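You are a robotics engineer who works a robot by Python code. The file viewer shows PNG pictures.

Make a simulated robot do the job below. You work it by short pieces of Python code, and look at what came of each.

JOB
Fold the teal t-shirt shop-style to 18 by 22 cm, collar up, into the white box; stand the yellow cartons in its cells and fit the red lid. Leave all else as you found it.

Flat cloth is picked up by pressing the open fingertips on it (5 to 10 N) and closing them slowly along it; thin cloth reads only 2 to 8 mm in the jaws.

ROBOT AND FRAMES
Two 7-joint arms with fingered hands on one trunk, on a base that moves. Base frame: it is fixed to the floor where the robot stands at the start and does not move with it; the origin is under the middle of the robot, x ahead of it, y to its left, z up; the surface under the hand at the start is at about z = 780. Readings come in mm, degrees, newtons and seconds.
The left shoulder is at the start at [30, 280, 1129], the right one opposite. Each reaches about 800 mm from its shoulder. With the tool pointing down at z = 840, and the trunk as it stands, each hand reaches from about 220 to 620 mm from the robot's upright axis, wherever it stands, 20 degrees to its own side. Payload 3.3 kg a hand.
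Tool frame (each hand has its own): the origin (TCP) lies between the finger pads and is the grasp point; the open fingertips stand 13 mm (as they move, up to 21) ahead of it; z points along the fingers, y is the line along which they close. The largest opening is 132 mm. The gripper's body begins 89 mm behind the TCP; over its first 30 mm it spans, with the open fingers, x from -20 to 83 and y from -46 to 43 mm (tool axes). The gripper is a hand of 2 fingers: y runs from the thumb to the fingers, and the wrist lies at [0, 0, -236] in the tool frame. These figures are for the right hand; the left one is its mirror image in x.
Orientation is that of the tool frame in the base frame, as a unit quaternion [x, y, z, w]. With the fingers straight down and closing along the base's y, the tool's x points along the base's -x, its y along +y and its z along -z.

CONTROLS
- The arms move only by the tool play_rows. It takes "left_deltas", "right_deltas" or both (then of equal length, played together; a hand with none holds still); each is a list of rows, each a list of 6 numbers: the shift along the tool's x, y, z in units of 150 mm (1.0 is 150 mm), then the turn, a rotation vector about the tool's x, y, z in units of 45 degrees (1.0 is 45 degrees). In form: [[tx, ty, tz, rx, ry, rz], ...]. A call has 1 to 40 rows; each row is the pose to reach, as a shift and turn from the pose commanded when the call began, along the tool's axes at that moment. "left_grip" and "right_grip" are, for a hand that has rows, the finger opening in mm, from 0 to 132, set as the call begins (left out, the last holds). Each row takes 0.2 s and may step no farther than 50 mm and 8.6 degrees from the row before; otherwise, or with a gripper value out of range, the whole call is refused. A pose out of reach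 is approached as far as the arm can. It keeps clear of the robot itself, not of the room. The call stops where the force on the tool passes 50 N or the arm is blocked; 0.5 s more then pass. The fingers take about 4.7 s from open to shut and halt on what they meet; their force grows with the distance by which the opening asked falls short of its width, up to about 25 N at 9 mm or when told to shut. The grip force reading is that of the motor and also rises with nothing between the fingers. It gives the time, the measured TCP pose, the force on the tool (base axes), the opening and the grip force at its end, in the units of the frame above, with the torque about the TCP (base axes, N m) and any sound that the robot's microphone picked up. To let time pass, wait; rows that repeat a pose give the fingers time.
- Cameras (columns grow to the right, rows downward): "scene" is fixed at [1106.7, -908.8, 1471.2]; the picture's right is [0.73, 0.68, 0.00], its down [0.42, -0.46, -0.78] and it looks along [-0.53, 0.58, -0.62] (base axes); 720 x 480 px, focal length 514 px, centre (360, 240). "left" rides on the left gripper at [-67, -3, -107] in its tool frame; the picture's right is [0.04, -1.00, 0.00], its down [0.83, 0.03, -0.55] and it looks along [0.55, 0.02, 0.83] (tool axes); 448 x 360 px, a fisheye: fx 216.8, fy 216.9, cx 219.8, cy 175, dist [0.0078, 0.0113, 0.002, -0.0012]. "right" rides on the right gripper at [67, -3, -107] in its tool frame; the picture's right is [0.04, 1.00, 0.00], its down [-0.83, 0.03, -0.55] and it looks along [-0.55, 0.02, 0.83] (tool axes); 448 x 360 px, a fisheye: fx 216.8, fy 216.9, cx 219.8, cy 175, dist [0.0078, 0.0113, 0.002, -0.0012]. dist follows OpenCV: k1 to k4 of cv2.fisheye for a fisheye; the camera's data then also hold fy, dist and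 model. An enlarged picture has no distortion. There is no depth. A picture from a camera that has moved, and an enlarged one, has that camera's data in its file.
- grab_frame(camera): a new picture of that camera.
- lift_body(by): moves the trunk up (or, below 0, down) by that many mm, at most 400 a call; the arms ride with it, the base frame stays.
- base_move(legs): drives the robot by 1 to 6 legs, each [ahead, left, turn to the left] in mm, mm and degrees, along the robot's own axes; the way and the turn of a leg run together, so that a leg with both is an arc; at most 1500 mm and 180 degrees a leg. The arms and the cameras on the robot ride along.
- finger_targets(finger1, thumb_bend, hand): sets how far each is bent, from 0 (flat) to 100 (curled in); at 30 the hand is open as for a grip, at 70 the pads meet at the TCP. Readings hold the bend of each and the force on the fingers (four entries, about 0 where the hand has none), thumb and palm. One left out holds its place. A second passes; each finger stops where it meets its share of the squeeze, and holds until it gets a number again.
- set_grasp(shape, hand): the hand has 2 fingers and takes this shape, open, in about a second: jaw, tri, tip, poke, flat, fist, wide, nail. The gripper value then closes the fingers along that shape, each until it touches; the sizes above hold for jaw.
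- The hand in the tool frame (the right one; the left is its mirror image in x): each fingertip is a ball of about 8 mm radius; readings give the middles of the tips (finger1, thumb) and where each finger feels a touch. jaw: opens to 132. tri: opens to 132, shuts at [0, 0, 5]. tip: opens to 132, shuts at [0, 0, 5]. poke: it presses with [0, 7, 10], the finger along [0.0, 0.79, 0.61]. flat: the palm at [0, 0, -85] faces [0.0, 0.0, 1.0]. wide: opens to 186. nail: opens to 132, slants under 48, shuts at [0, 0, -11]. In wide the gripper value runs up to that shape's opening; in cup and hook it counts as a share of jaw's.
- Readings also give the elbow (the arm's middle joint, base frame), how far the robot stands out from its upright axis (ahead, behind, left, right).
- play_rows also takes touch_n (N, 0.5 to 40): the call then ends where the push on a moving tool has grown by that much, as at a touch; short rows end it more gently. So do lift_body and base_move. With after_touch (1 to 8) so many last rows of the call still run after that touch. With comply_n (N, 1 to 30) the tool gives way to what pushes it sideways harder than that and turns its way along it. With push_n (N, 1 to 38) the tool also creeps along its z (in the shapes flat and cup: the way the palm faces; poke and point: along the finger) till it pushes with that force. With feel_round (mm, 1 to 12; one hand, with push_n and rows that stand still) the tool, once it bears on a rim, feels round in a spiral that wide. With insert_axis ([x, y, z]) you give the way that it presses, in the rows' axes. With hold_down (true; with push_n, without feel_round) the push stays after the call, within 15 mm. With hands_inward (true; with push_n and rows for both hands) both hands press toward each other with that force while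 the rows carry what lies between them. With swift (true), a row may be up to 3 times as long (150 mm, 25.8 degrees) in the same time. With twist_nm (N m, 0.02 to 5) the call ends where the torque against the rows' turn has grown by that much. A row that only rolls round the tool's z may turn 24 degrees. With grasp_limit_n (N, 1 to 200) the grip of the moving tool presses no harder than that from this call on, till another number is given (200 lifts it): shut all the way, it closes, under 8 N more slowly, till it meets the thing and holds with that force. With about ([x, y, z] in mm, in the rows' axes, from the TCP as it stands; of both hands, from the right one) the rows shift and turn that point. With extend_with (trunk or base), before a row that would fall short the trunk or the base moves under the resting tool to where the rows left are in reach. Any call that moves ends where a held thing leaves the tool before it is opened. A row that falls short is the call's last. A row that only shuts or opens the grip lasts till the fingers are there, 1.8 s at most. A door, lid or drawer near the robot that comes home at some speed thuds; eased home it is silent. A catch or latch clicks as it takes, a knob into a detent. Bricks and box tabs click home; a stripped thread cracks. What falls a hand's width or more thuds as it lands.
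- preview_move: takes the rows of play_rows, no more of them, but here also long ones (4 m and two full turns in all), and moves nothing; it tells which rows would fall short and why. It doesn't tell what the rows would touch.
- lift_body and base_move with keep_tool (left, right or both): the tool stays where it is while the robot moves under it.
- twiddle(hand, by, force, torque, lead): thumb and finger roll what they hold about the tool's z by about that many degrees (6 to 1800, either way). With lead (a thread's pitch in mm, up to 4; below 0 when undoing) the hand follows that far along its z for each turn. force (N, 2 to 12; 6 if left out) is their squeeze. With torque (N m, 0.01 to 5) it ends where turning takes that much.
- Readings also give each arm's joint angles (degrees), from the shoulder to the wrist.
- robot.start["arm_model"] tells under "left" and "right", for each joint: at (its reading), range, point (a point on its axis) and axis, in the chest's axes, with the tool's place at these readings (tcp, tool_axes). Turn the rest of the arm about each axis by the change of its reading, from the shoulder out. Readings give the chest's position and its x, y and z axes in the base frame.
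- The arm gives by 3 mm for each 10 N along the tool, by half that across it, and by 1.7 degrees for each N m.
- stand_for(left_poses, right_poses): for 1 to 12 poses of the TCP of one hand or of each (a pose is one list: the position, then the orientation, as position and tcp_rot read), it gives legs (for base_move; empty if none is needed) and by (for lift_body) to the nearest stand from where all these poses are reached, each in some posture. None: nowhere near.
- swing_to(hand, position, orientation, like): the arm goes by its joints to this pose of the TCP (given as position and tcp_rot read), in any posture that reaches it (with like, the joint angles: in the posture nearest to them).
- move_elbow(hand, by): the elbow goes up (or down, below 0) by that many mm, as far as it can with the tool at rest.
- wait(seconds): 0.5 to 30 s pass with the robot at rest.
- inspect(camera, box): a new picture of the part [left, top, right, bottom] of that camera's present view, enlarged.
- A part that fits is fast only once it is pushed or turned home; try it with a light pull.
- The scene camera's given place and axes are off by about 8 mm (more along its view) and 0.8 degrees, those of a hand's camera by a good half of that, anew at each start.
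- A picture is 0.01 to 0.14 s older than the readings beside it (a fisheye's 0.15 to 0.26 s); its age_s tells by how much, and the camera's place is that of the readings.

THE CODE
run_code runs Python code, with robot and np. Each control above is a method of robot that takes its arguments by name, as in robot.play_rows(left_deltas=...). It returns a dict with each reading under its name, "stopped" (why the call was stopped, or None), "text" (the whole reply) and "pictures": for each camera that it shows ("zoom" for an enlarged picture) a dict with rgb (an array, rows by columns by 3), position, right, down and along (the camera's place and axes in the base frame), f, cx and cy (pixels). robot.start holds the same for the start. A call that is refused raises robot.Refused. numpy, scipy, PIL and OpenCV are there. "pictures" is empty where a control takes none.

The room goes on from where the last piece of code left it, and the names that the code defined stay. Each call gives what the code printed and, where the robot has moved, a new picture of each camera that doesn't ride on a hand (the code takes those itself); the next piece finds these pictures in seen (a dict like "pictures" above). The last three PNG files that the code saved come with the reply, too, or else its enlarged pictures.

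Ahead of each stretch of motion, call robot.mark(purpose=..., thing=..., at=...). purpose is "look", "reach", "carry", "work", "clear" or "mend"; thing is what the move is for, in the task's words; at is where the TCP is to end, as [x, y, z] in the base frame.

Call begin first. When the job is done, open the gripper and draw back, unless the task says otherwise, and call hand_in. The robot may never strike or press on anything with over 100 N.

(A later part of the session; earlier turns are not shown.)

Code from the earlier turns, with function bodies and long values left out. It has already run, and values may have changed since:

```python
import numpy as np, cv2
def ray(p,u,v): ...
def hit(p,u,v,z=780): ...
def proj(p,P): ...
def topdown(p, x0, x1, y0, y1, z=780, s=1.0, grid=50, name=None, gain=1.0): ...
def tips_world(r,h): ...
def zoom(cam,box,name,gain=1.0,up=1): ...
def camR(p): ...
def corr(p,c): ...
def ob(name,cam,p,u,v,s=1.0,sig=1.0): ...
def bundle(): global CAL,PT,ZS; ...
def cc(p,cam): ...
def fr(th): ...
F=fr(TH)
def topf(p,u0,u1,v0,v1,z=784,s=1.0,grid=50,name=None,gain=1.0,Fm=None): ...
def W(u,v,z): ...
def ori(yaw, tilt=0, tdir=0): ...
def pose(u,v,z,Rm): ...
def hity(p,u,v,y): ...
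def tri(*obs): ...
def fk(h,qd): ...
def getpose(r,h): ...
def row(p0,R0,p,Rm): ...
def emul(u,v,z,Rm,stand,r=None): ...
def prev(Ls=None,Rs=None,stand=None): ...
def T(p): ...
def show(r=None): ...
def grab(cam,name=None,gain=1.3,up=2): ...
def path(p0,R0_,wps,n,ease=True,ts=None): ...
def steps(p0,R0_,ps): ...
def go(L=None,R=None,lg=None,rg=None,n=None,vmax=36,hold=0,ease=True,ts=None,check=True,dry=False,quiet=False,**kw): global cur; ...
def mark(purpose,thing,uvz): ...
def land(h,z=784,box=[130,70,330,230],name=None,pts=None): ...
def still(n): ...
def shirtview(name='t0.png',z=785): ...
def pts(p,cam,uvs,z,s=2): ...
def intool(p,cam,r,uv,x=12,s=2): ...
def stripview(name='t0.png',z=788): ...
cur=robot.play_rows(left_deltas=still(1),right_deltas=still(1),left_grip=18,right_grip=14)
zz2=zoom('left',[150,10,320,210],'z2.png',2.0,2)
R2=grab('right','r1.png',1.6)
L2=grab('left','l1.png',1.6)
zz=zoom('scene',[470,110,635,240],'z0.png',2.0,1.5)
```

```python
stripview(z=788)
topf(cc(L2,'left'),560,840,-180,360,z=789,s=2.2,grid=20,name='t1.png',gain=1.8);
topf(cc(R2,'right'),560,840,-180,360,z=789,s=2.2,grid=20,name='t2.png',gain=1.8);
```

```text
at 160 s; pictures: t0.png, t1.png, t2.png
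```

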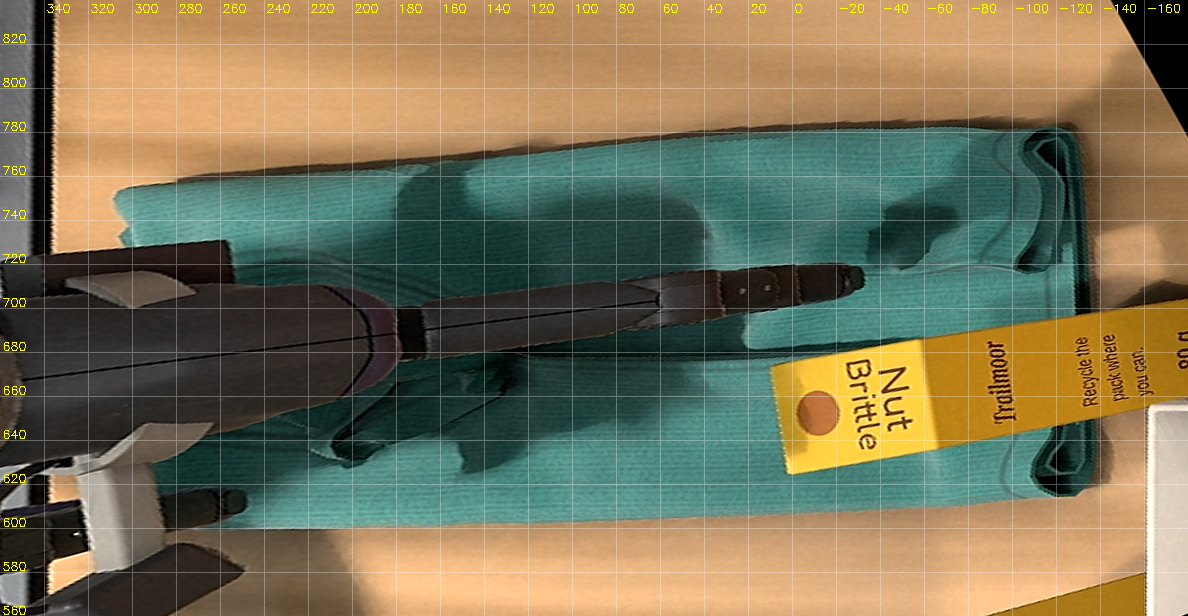

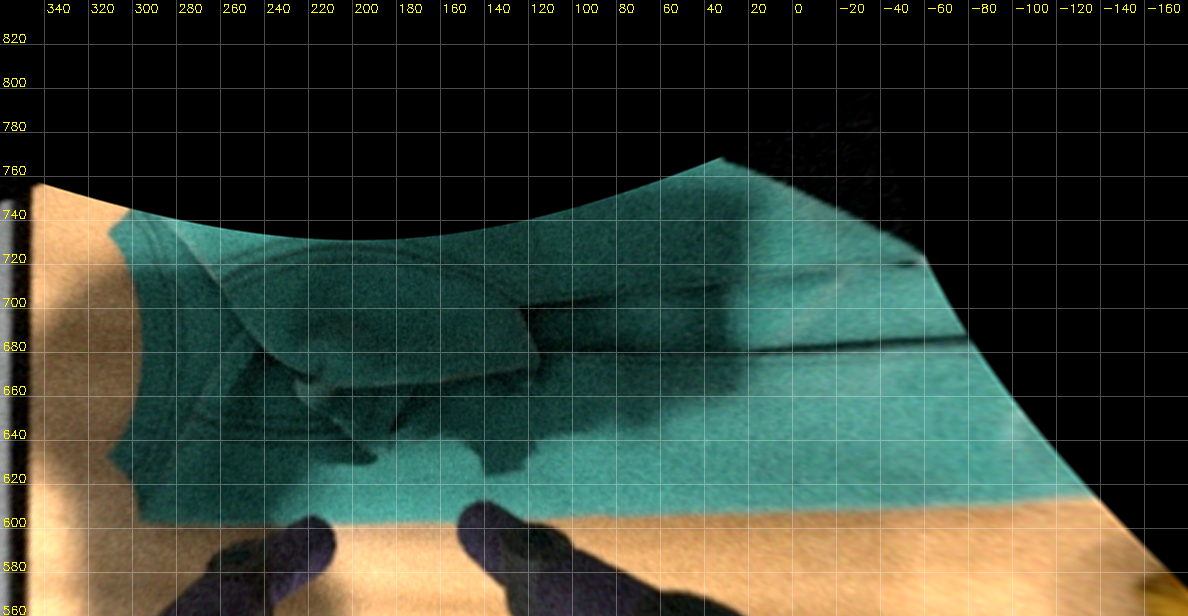

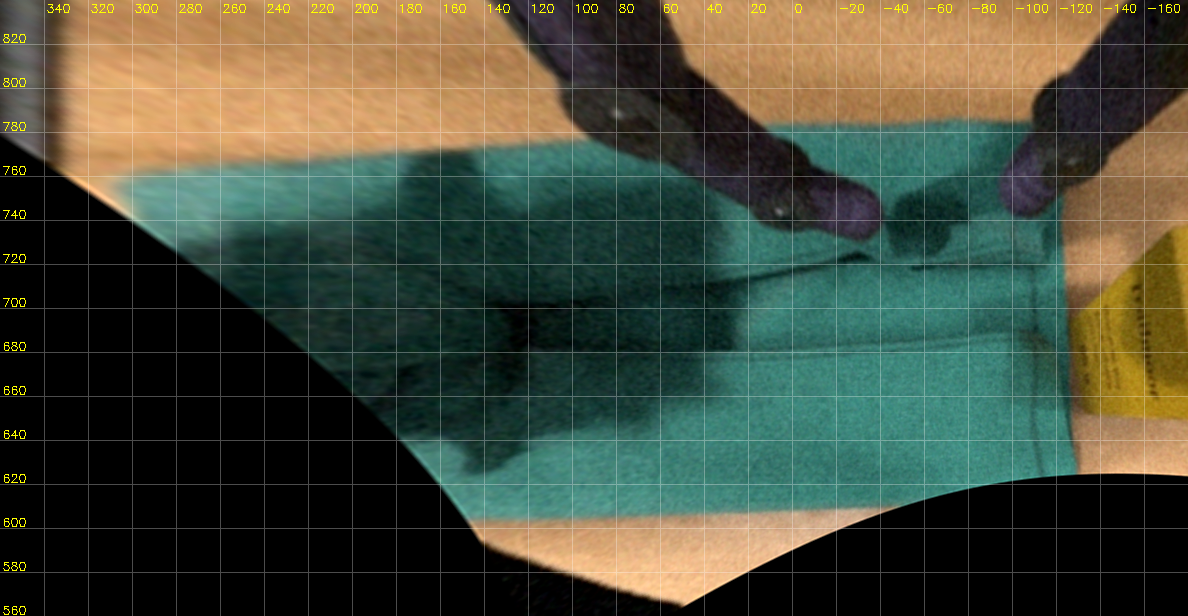

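```python
def P_(u,v,z,*o): return (u,v,z,ori(*o))
print('A: present stand, left diagonal')
for t in (22,28):
  prev([P_(700,60,900,-30,15,-40),P_(758,-95,860,-40,t,-40),P_(758,-95,796,-40,t,-40)],[P_(660,-80,880,0,0,0),P_(630,-88,860,0,0,0),P_(630,-88,796,0,0,0)])
print('B: turned right')
for S in ((245,-15,-20),(245,-15,-30)):
  for tr in (0,12,20):
    print(S,tr)
    prev([P_(740,60,900,0,0,0),P_(768,-88,860,0,0,0),P_(768,-88,796,0,0,0)],[P_(660,-80,880,0,tr,0),P_(630,-88,860,0,tr,0),P_(630,-88,796,0,tr,0)],S)
print('end of fold, present stand')
for t in (25,33,40):
    prev([P_(760,95,990,0,10,-60),P_(755,200,930,0,10,-90),P_(750,300,825,0,15,-90)],[P_(625,95,990,0,20,50),P_(620,200,930,0,t-5,60),P_(615,300,825,0,t,62)])
print('pickup')
for t in (10,20,30):
    prev([P_(750,115,880,0,0,0),P_(755,115,800,0,0,0)],[P_(640,40,880,0,t,0),P_(625,115,800,0,t,0)])
```

```text
A: present stand, left diagonal
left hand would fall short: row 2, 3 (row 2: the arm would meet the robot's body; short by 52.0 mm and 4.0 degrees; no clear posture reaches the last pose from here; it does with the base 0.0 mm ahead and -100.0 to the left; it does with the tool turned by [-7.0, -13.0, 0.0] degrees about the base axes; with extend_with the robot looks for a place from which the rows are in reach)
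left hand would fall short: row 2, 3 (row 2: the arm would meet the robot's body; short by 25.0 mm and 2.0 degrees; no clear posture reaches the last pose from here; it does with the base 0.0 mm ahead and -100.0 to the left; it does with the tool turned by [-7.0, -13.0, 0.0] degrees about the base axes; with extend_with the robot looks for a place from which the rows are in reach)
B: turned right
(245, -15, -20) 0
right hand would fall short: row 1, 2, 3 (row 1: the arm would meet the robot's body; short by 110.0 mm and 8.0 degrees; no clear posture reaches the last pose from here; it does with the base 71.0 mm ahead and 71.0 to the left; it does with the tool turned by [12.0, 8.0, 0.0] degrees about the base axes; with extend_with the robot looks for a place from which the rows are in reach)
(245, -15, -20) 12
right hand would fall short: row 1, 2, 3 (row 1: the arm would meet the robot's body; short by 69.0 mm and 6.0 degrees; the last pose is in reach with the trunk moved by -300.0 mm; with extend_with the robot looks for a place from which the rows are in reach)
(245, -15, -20) 20
right hand would fall short: row 1, 2 (row 1: the arm would meet the robot's body; short by 40.0 mm and 5.0 degrees; the last pose is in reach with the trunk moved by 50.0 mm; with extend_with the robot looks for a place from which the rows are in reach)
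(245, -15, -30) 0
right hand would fall short: row 1, 2, 3 (row 1: the arm would meet the robot's body; short by 185.0 mm and 16.0 degrees; no clear posture reaches the last pose from here; it does with the base 141.0 mm ahead and 141.0 to the left; it does with the tool turned by [30.0, -1.0, 0.0] degrees about the base axes; with extend_with the robot looks for a place from which the rows are in reach)
(245, -15, -30) 12
right hand would fall short: row 1, 2, 3 (row 1: the arm would meet the robot's body; short by 154.0 mm and 15.0 degrees; no clear posture reaches the last pose from here; it does with the base 0.0 mm ahead and 100.0 to the left; it does with the tool turned by [15.0, 0.0, 2.0] degrees about the base axes; with extend_with the robot looks for a place from which the rows are in reach)
(245, -15, -30) 20
right hand would fall short: row 1, 2, 3 (row 1: the arm would meet the robot's body; short by 124.0 mm and 15.0 degrees; no clear posture reaches the last pose from here; it does with the base 0.0 mm ahead and 100.0 to the left; it does with the tool turned by [10.0, 10.0, 5.0] degrees about the base axes; with extend_with the robot looks for a place from which the rows are in reach)
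end of fold, present stand
right hand would fall short: row 2, 3 (row 2: the arm would meet the robot's body; short by 101.0 mm and 3.0 degrees; no clear posture reaches the last pose from here; it does with the base 0.0 mm ahead and 200.0 to the left; with extend_with the robot looks for a place from which the rows are in reach)
right hand would fall short: row 2, 3 (row 2: the arm would meet the robot's body; short by 88.0 mm and 7.0 degrees; no clear posture reaches the last pose from here; it does with the base 0.0 mm ahead and 200.0 to the left; with extend_with the robot looks for a place from which the rows are in reach)
right hand would fall short: row 2, 3 (row 2: the arm would meet the robot's body; short by 40.0 mm and 5.0 degrees; no clear posture reaches the last pose from here; it does with the base 0.0 mm ahead and 100.0 to the left; it does with the tool turned by [28.0, 4.0, 9.0] degrees about the base axes; with extend_with the robot looks for a place from which the rows are in reach)
pickup
right hand would fall short: row 1, 2 (row 1: the arm would meet the robot's body; short by 12.0 mm and 1.0 degrees; no clear posture reaches the last pose from here; it does with the base 0.0 mm ahead and 100.0 to the left; it does with the tool turned by [14.0, 4.0, 3.0] degrees about the base axes; with extend_with the robot looks for a place from which the rows are in reach)
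right hand would fall short: row 1, 2 (row 1: the arm would meet the robot's body; short by 12.0 mm and 2.0 degrees; no clear posture reaches the last pose from here; it does with the base 0.0 mm ahead and 100.0 to the left; it does with the tool turned by [14.0, 25.0, 7.0] degrees about the base axes; with extend_with the robot looks for a place from which the rows are in reach)
right hand would fall short: row 1, 2 (row 1: the arm would meet the robot's body; short by 24.0 mm and 5.0 degrees; no clear posture reaches the last pose from here; it does with the base 0.0 mm ahead and 100.0 to the left; it does with the tool turned by [11.0, -8.0, 5.0] degrees about the base axes; with extend_with the robot looks for a place from which the rows are in reach)
at 160 s; pictures: scene
```

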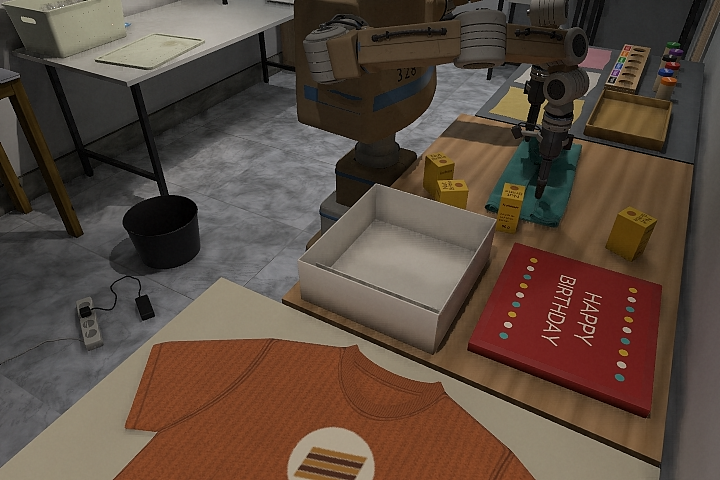

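```python
for t in (20,27,34):
  for S in (None,(255,-50,0)):
    print(t,S)
    prev([P_(630,60,880,70,15,-45),P_(645,-87,860,135,t,-45),P_(645,-87,796,135,t,-45),P_(645,-40,880,135,t,-45)],[P_(740,-75,860,25,3,45),P_(751,-81,840,45,6,45),P_(751,-81,796,45,6,45),P_(751,-40,880,45,6,45)],S)
zz=zoom('scene',[480,195,570,235],'z0.png',2.0,1.5)
zz1=zoom('right',[140,0,260,200],'z1.png',1.8,2)
```

```text
20 None
every row is in reach
20 (255, -50, 0)
right hand would fall short: row 1, 2, 4 (row 1: the arm would meet the robot's body; short by 13.0 mm and 3.0 degrees; no clear posture reaches the last pose from here; it does with the base 100.0 mm ahead and 0.0 to the left; it does with the tool turned by [15.0, 4.0, 1.0] degrees about the base axes; with extend_with the robot looks for a place from which the rows are in reach)
27 None
every row is in reach
27 (255, -50, 0)
right hand would fall short: row 1, 2, 4 (row 1: the arm would meet the robot's body; short by 13.0 mm and 3.0 degrees; no clear posture reaches the last pose from here; it does with the base 100.0 mm ahead and 0.0 to the left; it does with the tool turned by [15.0, 4.0, 1.0] degrees about the base axes; with extend_with the robot looks for a place from which the rows are in reach)
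34 None
every row is in reach
34 (255, -50, 0)
right hand would fall short: row 1, 2, 4 (row 1: the arm would meet the robot's body; short by 13.0 mm and 3.0 degrees; no clear posture reaches the last pose from here; it does with the base 100.0 mm ahead and 0.0 to the left; it does with the tool turned by [15.0, 4.0, 1.0] degrees about the base axes; with extend_with the robot looks for a place from which the rows are in reach)
at 160 s; pictures: scene, z0.png, z1.png
```

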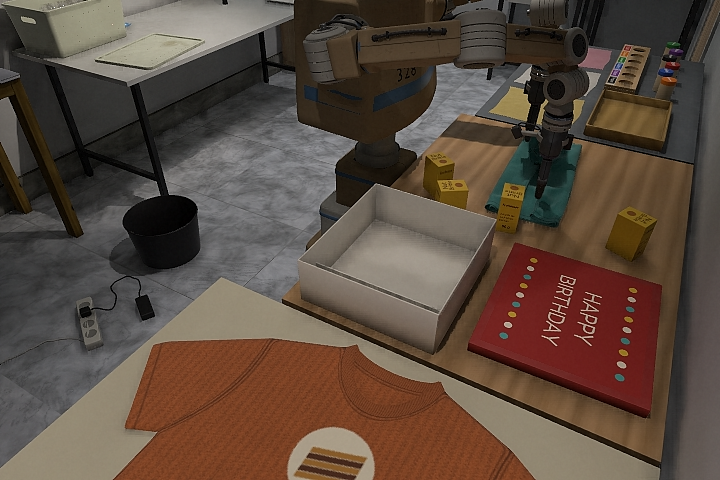

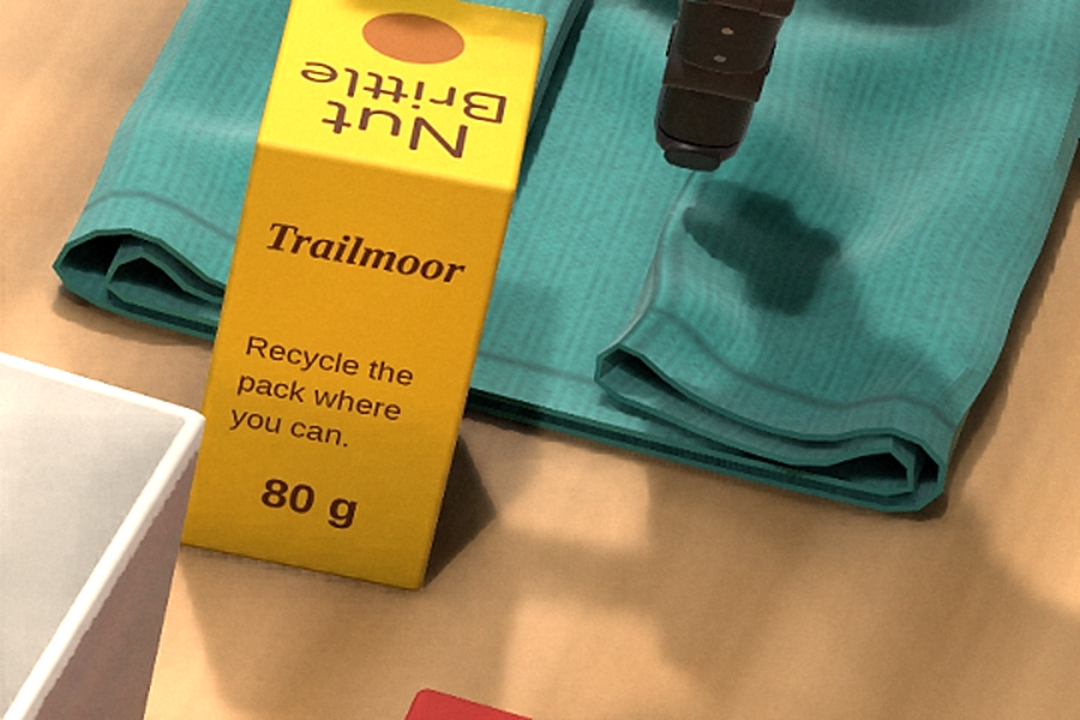

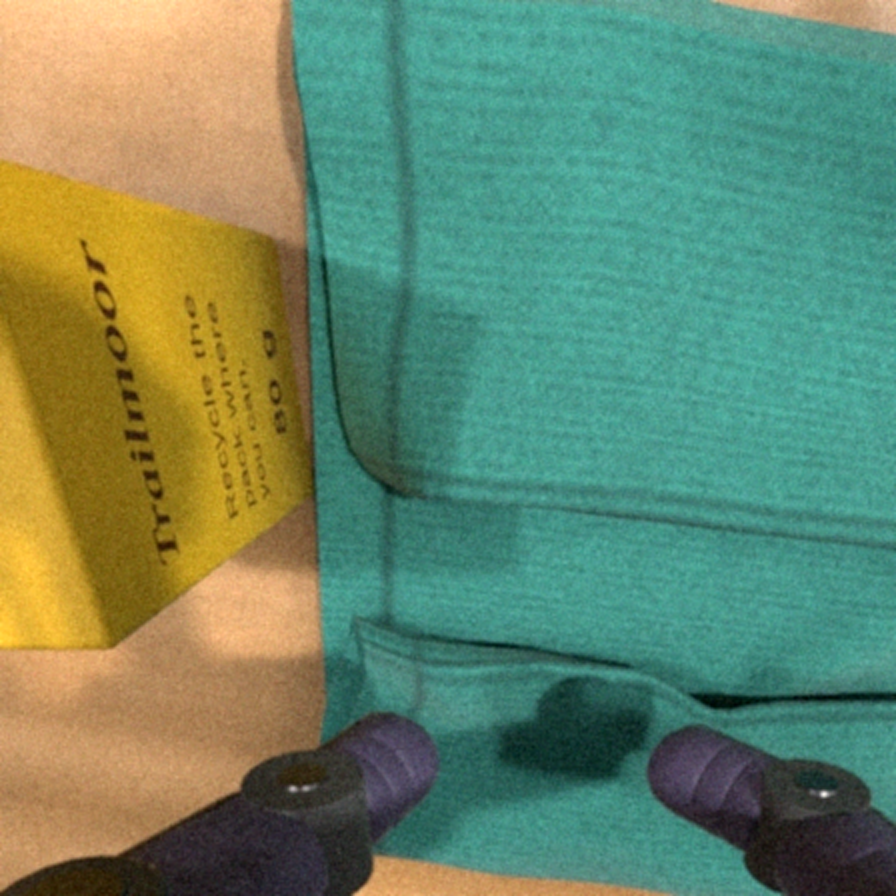

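```python
OLh=ori(158,25,-22); ORh=ori(179,6,0)
def seq(*ws): return list(ws)
mark('reach','teal t-shirt',(636,-85,822))
try:
    go(L=[P_(625,50,880,80,12,-22),(634,-80,850,ori(150,24,-22)),(636,-85,824,OLh)],R=[P_(750,-76,860,92,3,0),(766,-78,845,ori(170,6,0)),(767,-78,824,ORh)],lg=40,rg=40,ts=[0,0.48,0.86,1],ease=False)
    zl_=land('left',z=790,box=[130,70,330,230]); zr_=land('right',z=790,box=[130,70,330,230])
except RuntimeError: pass
```

```text
NOT MOVED: left hand would fall short: row 23, 24, 25, 26, 27, 28, 29, 30 (row 23: the arm would meet the robot's body; short by 5.0 mm and 3.0 degrees; the last pose is in reach with the trunk moved by -300.0 mm; with extend_with the robot looks for a place from which the rows are in reach)
left fingertips at the last pose, as now bent (base frame): [[638.0, 44.0, 820.0], [645.0, 97.0, 820.0]]
right fingertips at the last pose, as now bent (base frame): [[770.0, 84.0, 819.0], [758.0, 135.0, 819.0]]
at 160 s; pictures: scene
```

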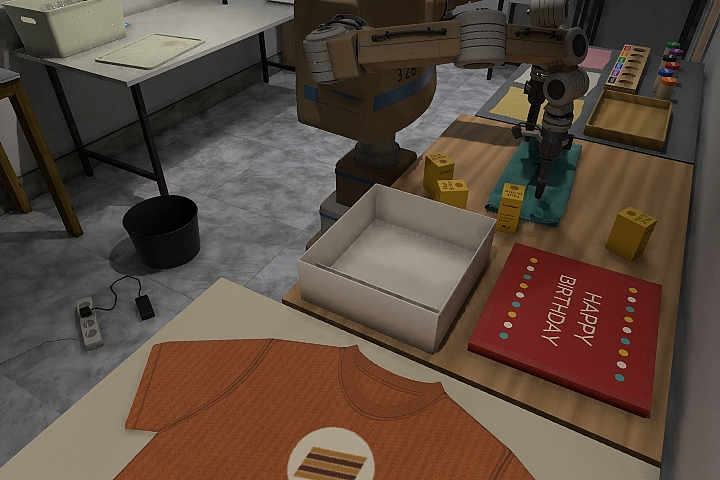

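```python
def ok(Ls=None,Rs=None,stand=None,full=False):
    kw={}
    for h,Ps in (('left',Ls),('right',Rs)):
        if Ps:
            p0,R0_=getpose(cur,h)
            kw[h+'_deltas']=[row(p0,R0_,*(emul(*P,stand) if stand else (W(*P[:3]),P[3]))) for P in Ps]
    t=robot.preview_move(**kw)['text']
    if 'every row is in reach' in t: return 'ok'
    return ' | '.join(l.split('degrees')[0] for l in t.split('\n') if 'fall short' in l)
for S in (None,(255,-15,0),(255,-35,0)):
  for a,t in ((22,15),(22,25),(30,18),(30,26),(36,22),(36,30)):
    O=ori(180-a,t,-a)
    print(S,a,t,ok([P_(625,50,880,80,12,-22),(634,-80,850,O),(638,-86,796,O),(647,-66,796,O)],[P_(750,-76,860,92,3,0),(766,-78,845,ORh),(767,-78,796,ORh),(767,-58,796,ORh)],S))
```

```text
None 22 15 left hand would fall short: row 2, 3, 4 (row 2: the arm would meet the robot's body; short by 36.0 mm and 21.0 
None 22 25 left hand would fall short: row 2, 3, 4 (row 2: the arm would meet the robot's body; short by 18.0 mm and 11.0 
None 30 18 left hand would fall short: row 2, 3 (row 2: the arm would meet the robot's body; short by 18.0 mm and 9.0 
None 30 26 left hand would fall short: row 3 (row 3: the arm would meet the robot's body; short by 18.0 mm and 0.0 
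None 36 22 ok
None 36 30 ok
(255, -15, 0) 22 15 left hand would fall short: row 2, 3 (row 2: the arm would meet the robot's body; short by 6.0 mm and 4.0  | right hand would fall short: row 4 (row 4: the arm would meet the robot's body; short by 14.0 mm and 0.0 
(255, -15, 0) 22 25 right hand would fall short: row 4 (row 4: the arm would meet the robot's body; short by 14.0 mm and 0.0 
(255, -15, 0) 30 18 right hand would fall short: row 4 (row 4: the arm would meet the robot's body; short by 14.0 mm and 0.0 
(255, -15, 0) 30 26 right hand would fall short: row 4 (row 4: the arm would meet the robot's body; short by 14.0 mm and 0.0 
(255, -15, 0) 36 22 right hand would fall short: row 4 (row 4: the arm would meet the robot's body; short by 14.0 mm and 0.0 
(255, -15, 0) 36 30 right hand would fall short: row 4 (row 4: the arm would meet the robot's body; short by 14.0 mm and 0.0 
(255, -35, 0) 22 15 right hand would fall short: row 1, 2, 3, 4 (row 1: the arm would meet the robot's body; short by 14.0 mm and 22.0 
(255, -35, 0) 22 25 right hand would fall short: row 1, 2, 3, 4 (row 1: the arm would meet the robot's body; short by 14.0 mm and 22.0 
(255, -35, 0) 30 18 right hand would fall short: row 1, 2, 3, 4 (row 1: the arm would meet the robot's body; short by 14.0 mm and 22.0 
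(255, -35, 0) 30 26 right hand would fall short: row 1, 2, 3, 4 (row 1: the arm would meet the robot's body; short by 14.0 mm and 22.0 
(255, -35, 0) 36 22 right hand would fall short: row 1, 2, 3, 4 (row 1: the arm would meet the robot's body; short by 14.0 mm and 22.0 
(255, -35, 0) 36 30 right hand would fall short: row 1, 2, 3, 4 (row 1: the arm would meet the robot's body; short by 14.0 mm and 22.0
at 160 s; pictures: scene
```

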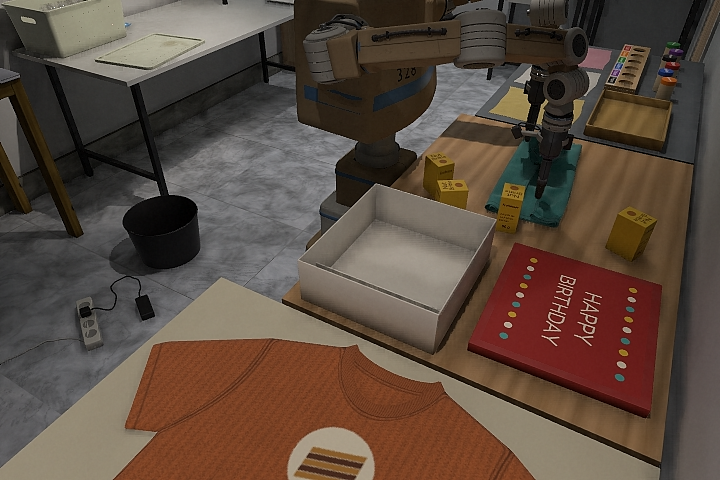

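```python
OLh=ori(145,25,-35); ORh=ori(179,9,0)
mark('reach','teal t-shirt',(639,-88,822))
go(L=[P_(625,50,880,75,12,-35),(637,-82,850,ori(138,24,-35)),(639,-87,824,OLh)],R=[P_(750,-76,860,95,4,0),(766,-78,845,ori(170,9,0)),(767,-78,824,ORh)],lg=40,rg=40,ts=[0,0.48,0.88,1],ease=False)
zl_=land('left',z=790,box=[130,70,330,230]); zr_=land('right',z=790,box=[130,70,330,230])
```

```text
rows 27
t 167.0 stopped None
left uvz [640.2 -87.  824.5] z [0.35, -0.24, -0.91] y [-0.57, -0.82, -0.0] F [-0.2  0.4  0.1] w 40.0 gf 0.0 tips [[-0.1, 27.8, 5.0], [0.2, -28.9, 5.1]] ff [0.0, 0.0, 0.0, 0.0, 0.0, 0.1] q [97.4, -16.7, -100.4, 84.2, -68.5, -17.4, 64.8]
right uvz [767.  -77.5 823.6] z [0.15, 0.01, -0.99] y [-0.02, -1.0, -0.01] F [-0.4  0.2 -0.1] w 40.0 gf 0.1 tips [[0.3, 28.2, 4.6], [0.5, -28.2, 4.7]] ff [0.0, 0.1, 0.0, 0.0, 0.1, 0.0] q [108.7, -6.9, -128.6, 62.7, -56.3, 23.3, -104.4]
base [254.8  11.4] 0.02 chest [ 270.     9.7 1128.8]
   left joints allow a turn about the tool's z of [0.0, -110.0]
   right joints allow a turn about the tool's z of [300.0, -80.0]
at 167 s; pictures: scene, l2.png, r2.png
```

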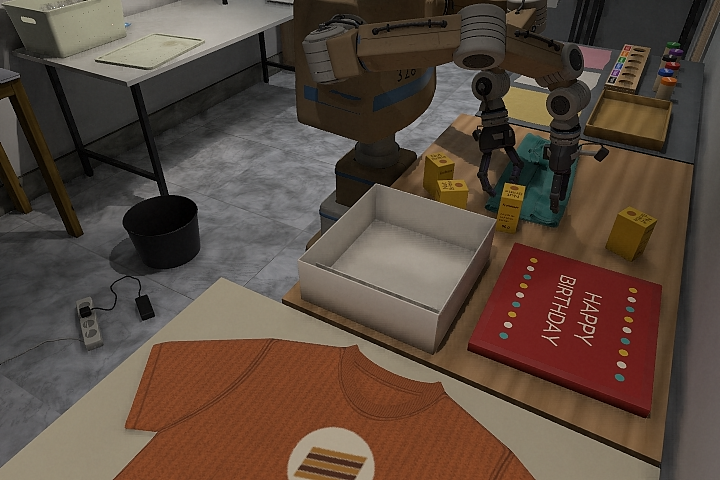

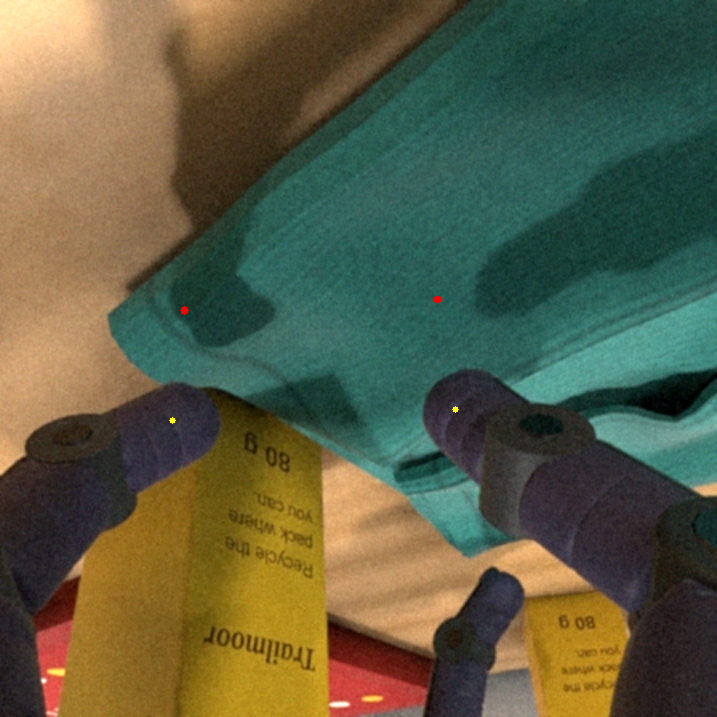

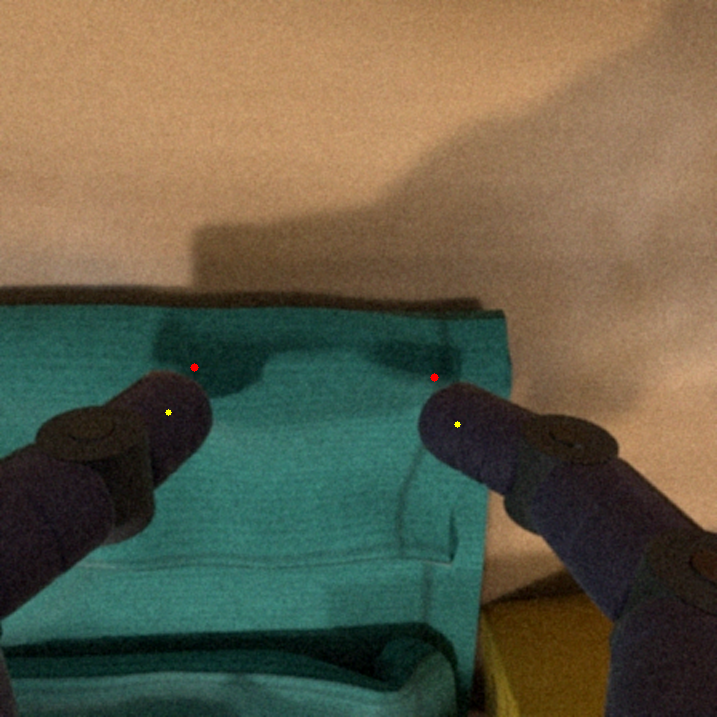

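```python
OLh=ori(145,27,-35)
go(L=[(638,-93,810,OLh),(637.5,-93.5,800,OLh)],R=[(767.5,-85,810,ORh),(767.5,-85.5,800,ORh)],n=4,quiet=True)
cur=robot.play_rows(left_deltas=still(5),right_deltas=still(5),push_n=8); show()
zl_=land('left',z=786,box=[130,70,330,230]); zr_=land('right',z=786,box=[130,70,330,230])
```

```text
t 169.6 stopped None
left uvz [639.8 -95.2 796.2] z [0.37, -0.26, -0.89] y [-0.57, -0.82, 0.0] F [-1.6  1.3  7. ] w 40.5 gf 0.0 tips [[-0.1, 27.8, 5.0], [-0.1, -27.5, 4.4]] ff [0.1, 0.0, 0.0, 0.0, 0.0, 0.0] q [91.6, -17.3, -102.2, 82.1, -65.6, -23.8, 61.9]
right uvz [768.4 -85.5 796.9] z [0.16, -0.01, -0.99] y [-0.02, -1.0, 0.0] F [-1.9 -0.2  8.9] w 40.9 gf 0.1 tips [[0.3, 28.2, 4.6], [-0.4, -27.9, 3.8]] ff [0.1, 0.0, 0.0, 0.1, 0.0, 0.0] q [104.0, -6.5, -127.9, 60.1, -57.1, 19.6, -107.2]
base [254.8  11.4] 0.02 chest [ 268.2   10.1 1129.2]
   left joints allow a turn about the tool's z of [0.0, -130.0]
   right joints allow a turn about the tool's z of [300.0, -80.0]
at 170 s; pictures: scene, l2.png, r2.png
```

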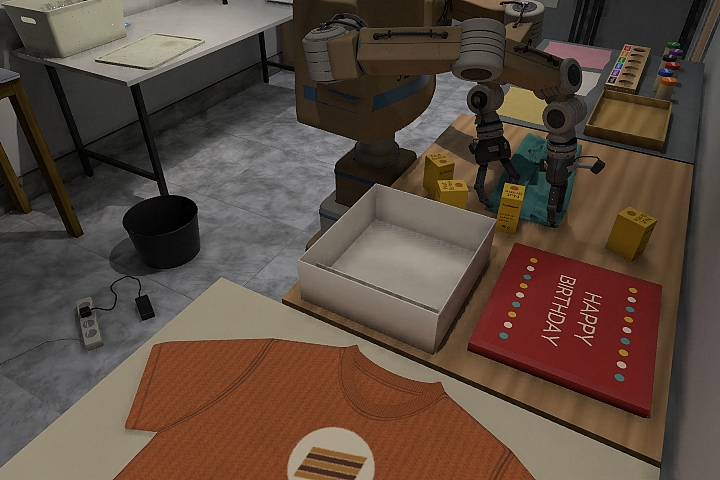

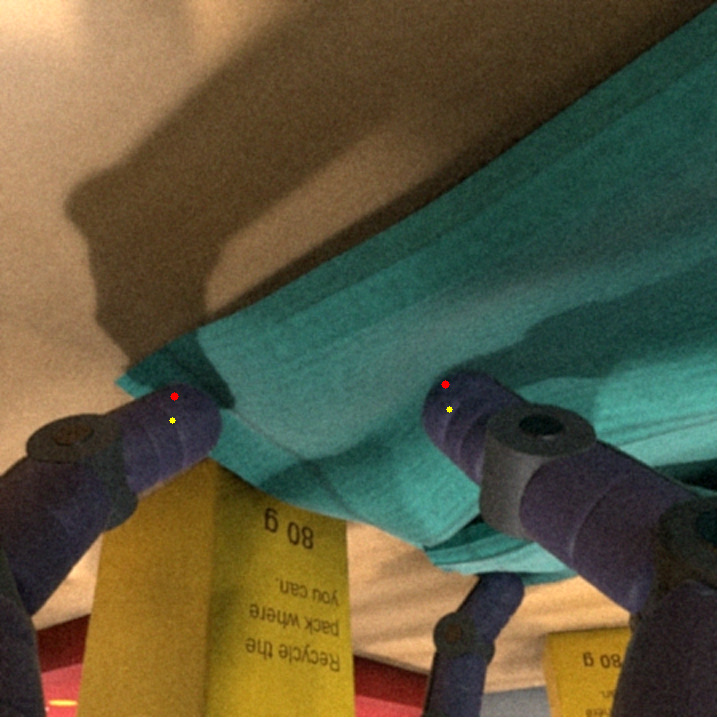

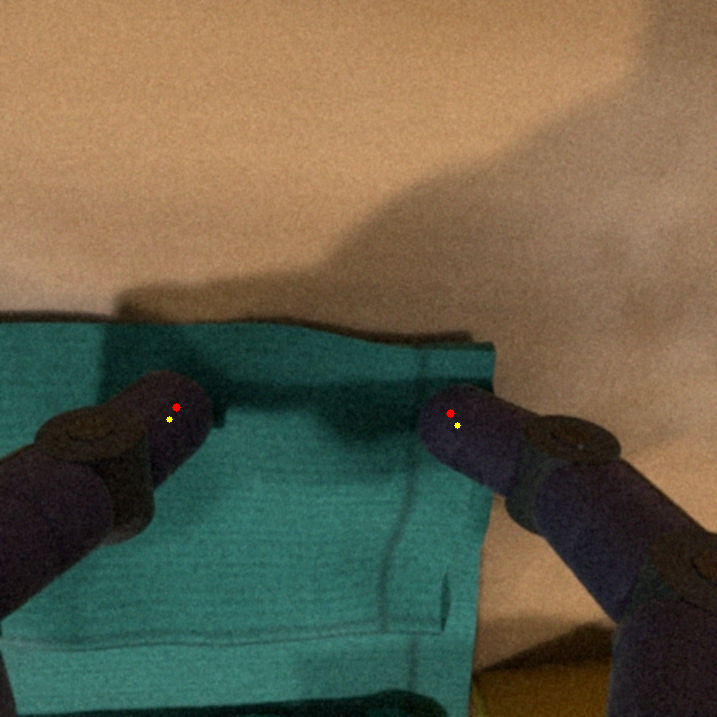

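```python
rows=[[0,-min(i+1,7)*3.1/150,0,0,0,0] for i in range(10)]
cur=robot.play_rows(left_deltas=rows,right_deltas=rows,left_grip=0,right_grip=0,push_n=8); show()
zl_=land('left',z=786,box=[130,70,330,230]); zr_=land('right',z=786,box=[130,70,330,230]); zz=zoom('scene',[470,130,605,240],'z0.png',2.0,1.5)
```

```text
t 172.3 stopped None
left uvz [652.8 -78.1 796.5] z [0.37, -0.27, -0.89] y [-0.57, -0.82, 0.0] F [0.  0.  7.6] w 1.5 gf 24.5 tips [[0.4, 12.6, 4.3], [-0.1, -5.3, 3.9]] ff [0.0, 0.1, 0.0, 0.0, 0.0, 0.0] q [91.8, -13.4, -102.2, 84.5, -64.5, -23.9, 60.1]
right uvz [769.2 -63.9 796. ] z [0.16, -0.0, -0.99] y [-0.02, -1.0, 0.0] F [-0.2 -0.4  5.3] w 9.6 gf 24.9 tips [[0.4, 17.4, 3.6], [0.0, -1.1, 3.1]] ff [0.0, 0.1, 0.1, 0.1, 0.0, 0.1] q [103.0, -10.9, -128.6, 55.0, -57.5, 21.8, -107.0]
base [254.9  11.5] 0.02 chest [ 269.1   10.2 1129.1]
   left joints allow a turn about the tool's z of [60.0, -130.0]
   right joints allow a turn about the tool's z of [310.0, -80.0]
at 172 s; pictures: scene, l2.png, r2.png, z0.png
```

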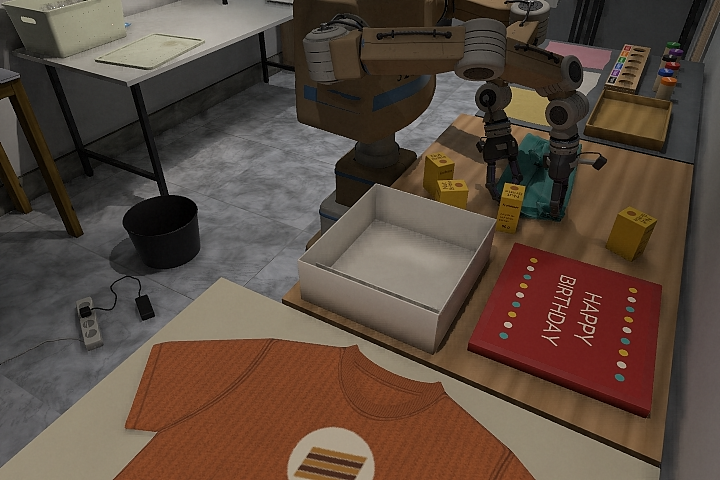

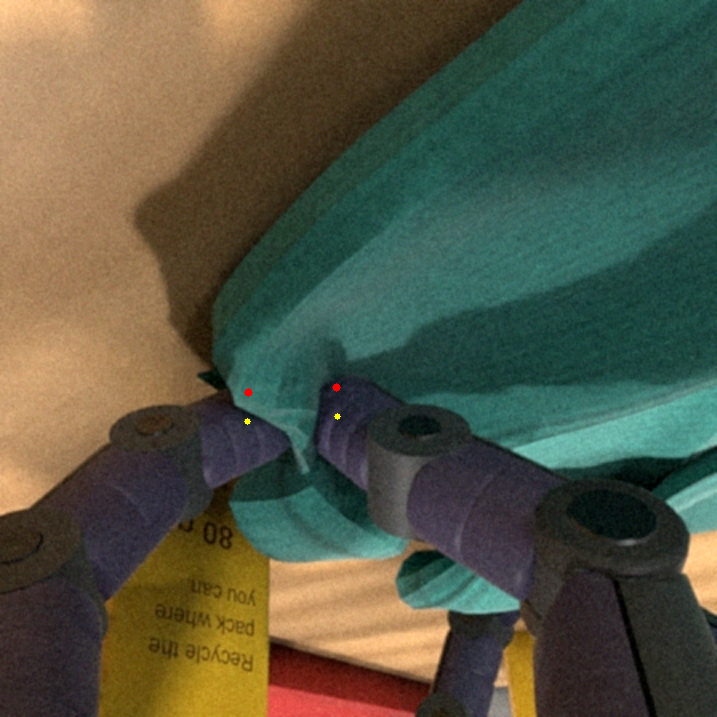

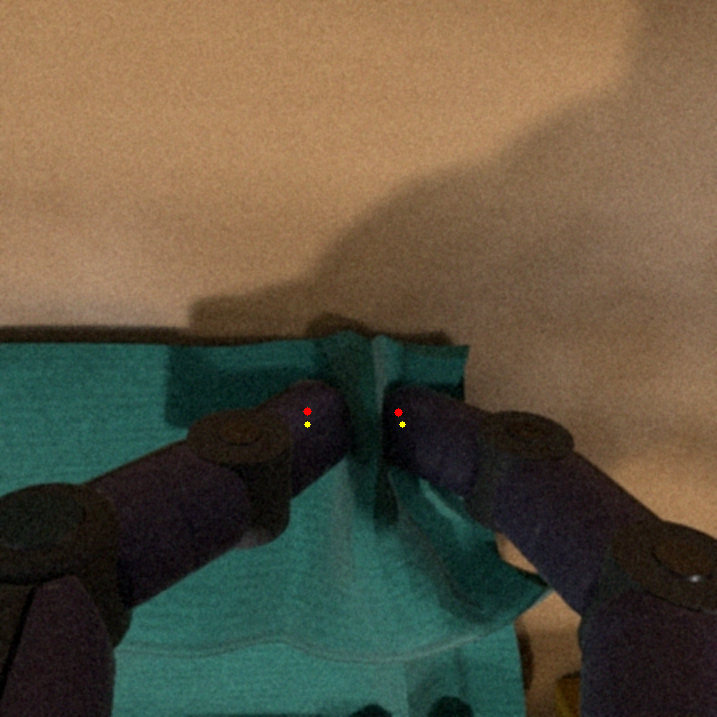

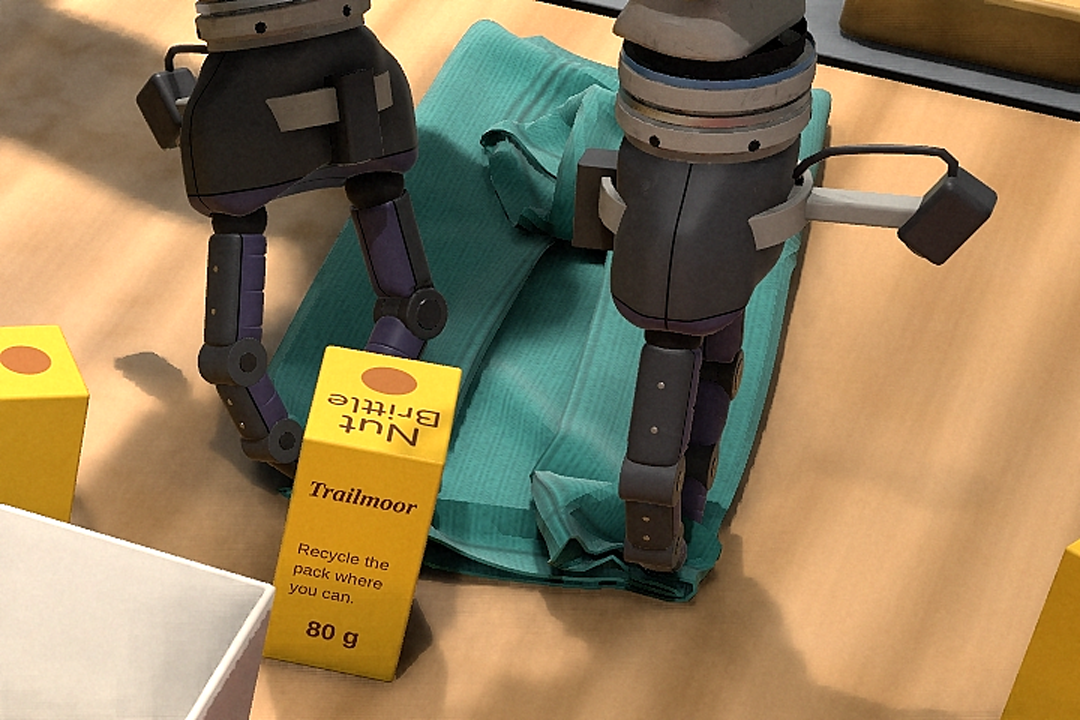

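```python
def pair(cu,cv,z,phi,half=60,lean=14,pitch=0,skew=0,leanR=None,dzR=0):
    a=np.radians(phi); d=np.array([np.cos(a),np.sin(a)]); n=np.array([-d[1],d[0]]); c=np.array([cu,cv]); out=[]
    for sg,le in ((1,lean),(-1,lean if leanR is None else leanR)):
        p=c+sg*half*n-sg*skew*d; tv=pitch*d-sg*le*n
        out.append((p[0],p[1],z+(dzR if sg<0 else 0),ori(90+phi,np.linalg.norm(tv),np.degrees(np.arctan2(tv[1],tv[0])))))
    return out
def gop(ws,**kw): return go(L=[w[0] for w in ws],R=[w[1] for w in ws],**kw)
mark('work','teal t-shirt',(545,0,848))
w1=[(655,-58,830,ori(150,27,-33)),(765,-48,830,ori(178,8,0))]
w2=pair(640,-40,846,77,59,22,0,4,leanR=0)
w3=pair(545,0,848,55,60,16,0,3,leanR=10)
gop([w1,w2,w3],n=16,ts=[0,0.2,0.55,1])
zz=zoom('scene',[420,100,615,240],'z0.png',2.0,1.5); L2=grab('left','l1.png',1.6); R2=grab('right','r1.png',1.6)
```

```text
NOT MOVED: left hand would fall short: row 8, 9, 10, 11, 16 (row 8: the arm would meet the robot's body; short by 12.0 mm and 2.0 degrees; the last pose is in reach with the trunk moved by 50.0 mm; with extend_with the robot looks for a place from which the rows are in reach)
left fingertips at the last pose, as now bent (base frame): [[469.0, 138.0, 841.0], [475.0, 154.0, 842.0]]
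right fingertips at the last pose, as now bent (base frame): [[579.0, 95.0, 843.0], [586.0, 113.0, 843.0]]
Traceback (most recent call last):
  File "code72", line 13, in <module>
    gop([w1,w2,w3],n=16,ts=[0,0.2,0.55,1])
    ~~~^^^^^^^^^^^^^^^^^^^^^^^^^^^^^^^^^^^
  File "code72", line 8, in gop
    def gop(ws,**kw): return go(L=[w[0] for w in ws],R=[w[1] for w in ws],**kw)
                             ~~^^^^^^^^^^^^^^^^^^^^^^^^^^^^^^^^^^^^^^^^^^^^^^^^
  File "code18", line 37, in go
    print('NOT MOVED:',pv['text']); raise RuntimeError('reach')
                                    ^^^^^^^^^^^^^^^^^^^^^^^^^^^
RuntimeError: reach
at 172 s; pictures: scene
```

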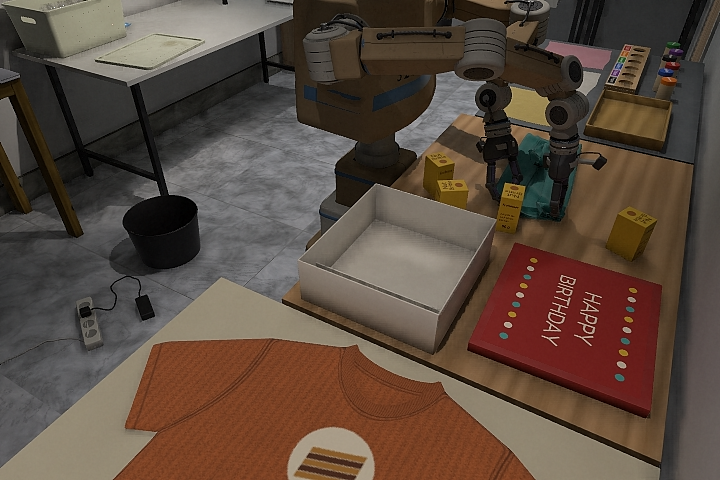

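```python
def okp(ws,S=None): return ok([w[0] for w in ws],[w[1] for w in ws],S)
stA=pair(665,-42,846,80,59,20,0,4,leanR=0)
stB=pair(610,-28,846,68,60,16,0,3,leanR=6)
stC=pair(545,0,848,52,60,14,0,3,leanR=10)
stD=pair(470,55,848,30,60,14,0,3)
stE=pair(420,55,848,24,60,14,0,3)
for S in (None,(215,-30,12),(190,-60,20),(170,-80,25),(140,-100,28)):
    print(S)
    for nme,s_ in (('A',stA),('B',stB),('C',stC),('D',stD),('E',stE)):
        print('  ',nme,okp([s_,s_],S)[:150])
```

```text
None
   A left hand would fall short: row 1, 2 (row 1: the arm would meet the robot's body; short by 29.0 mm and 9.0 
   B ok
   C ok
   D left hand would fall short: row 1, 2 (row 1: joint 4 at its end (1 is at the shoulder); short by 48.0 mm and 5.0 
   E left hand would fall short: row 1, 2 (row 1: the arm would meet the robot's body; short by 101.0 mm and 10.0 
(215, -30, 12)
   A left hand would fall short: row 1, 2 (row 1: the arm would meet the robot's body; short by 26.0 mm and 7.0 
   B ok
   C ok
   D ok
   E left hand would fall short: row 1, 2 (row 1: joint 4 at its end (1 is at the shoulder); short by 27.0 mm and 4.0 
(190, -60, 20)
   A left hand would fall short: row 1, 2 (row 1: the arm would meet the robot's body; short by 38.0 mm and 5.0 
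   B ok
   C ok
   D ok
   E ok
(170, -80, 25)
   A left hand would fall short: row 1, 2 (row 1: the arm would meet the robot's body; short by 56.0 mm and 5.0 
   B left hand would fall short: row 1, 2 (row 1: the arm would meet the robot's body; short by 9.0 mm and 3.0 
   C ok
   D ok
   E ok
(140, -100, 28)
   A left hand would fall short: row 1, 2 (row 1: the arm would meet the robot's body; short by 76.0 mm and 6.0 
   B left hand would fall short: row 1, 2 (row 1: the arm would meet the robot's body; short by 25.0 mm and 8.0 
   C ok
   D ok
   E ok
at 172 s; pictures: scene
```

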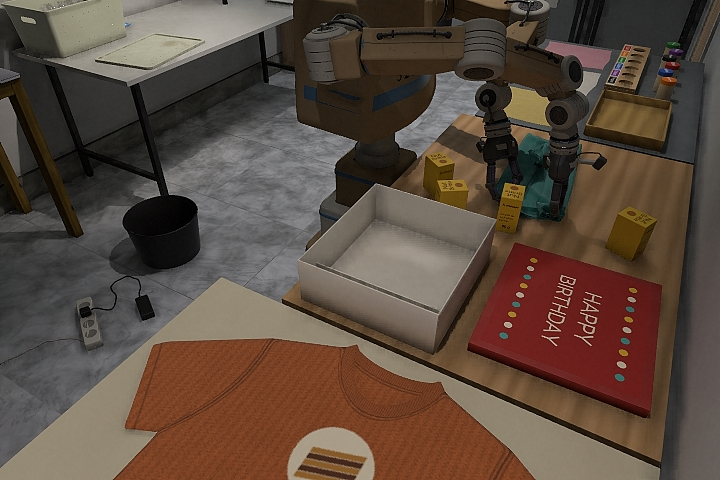

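```python
mark('work','teal t-shirt',(548,-2,848))
w1=[(650,-60,828,ori(146,27,-38)),(762,-52,828,ori(176,8,0))]
w2=[(588,-24,846,ori(145,20,-42)),pair(644,-42,846,74,59,22,0,3,leanR=3)[1]]
w3=pair(550,-2,848,53,60,14,0,3,leanR=10)
gop([w1,w2,w3],n=16,ts=[0,0.2,0.55,1])
zz=zoom('scene',[420,100,615,240],'z0.png',2.0,1.5); L2=grab('left','l1.png',1.6); R2=grab('right','r1.png',1.6)
```

```text
rows 16
t 176.0 stopped None
left uvz [500.7  32.4 845.9] z [0.19, -0.15, -0.97] y [-0.6, -0.8, 0.0] F [ 0.2 -0.   0. ] w 1.3 gf 24.9 tips [[0.4, 12.6, 4.3], [-0.1, -5.3, 3.9]] ff [0.0, 0.0, 0.1, 0.1, 0.0, 0.1] q [112.8, -8.2, -100.8, 129.8, -69.2, -6.9, 100.2]
right uvz [599.7 -35.8 846.8] z [-0.14, 0.11, -0.98] y [-0.6, -0.8, -0.0] F [-0.1  0.3 -0.3] w 8.7 gf 24.8 tips [[-0.4, 17.3, 3.7], [0.0, -1.1, 3.1]] ff [0.0, 0.1, 0.0, 0.0, 0.0, 0.0] q [107.4, 3.5, -105.8, 93.1, -67.7, 21.6, -51.6]
base [254.8  11.4] 0.02 chest [ 269.3   10.1 1128.4]
   left joints allow a turn about the tool's z of [270.0, -70.0]
   right joints allow a turn about the tool's z of [230.0, -140.0]
at 178 s; pictures: scene, z0.png, l1.png, r1.png
```

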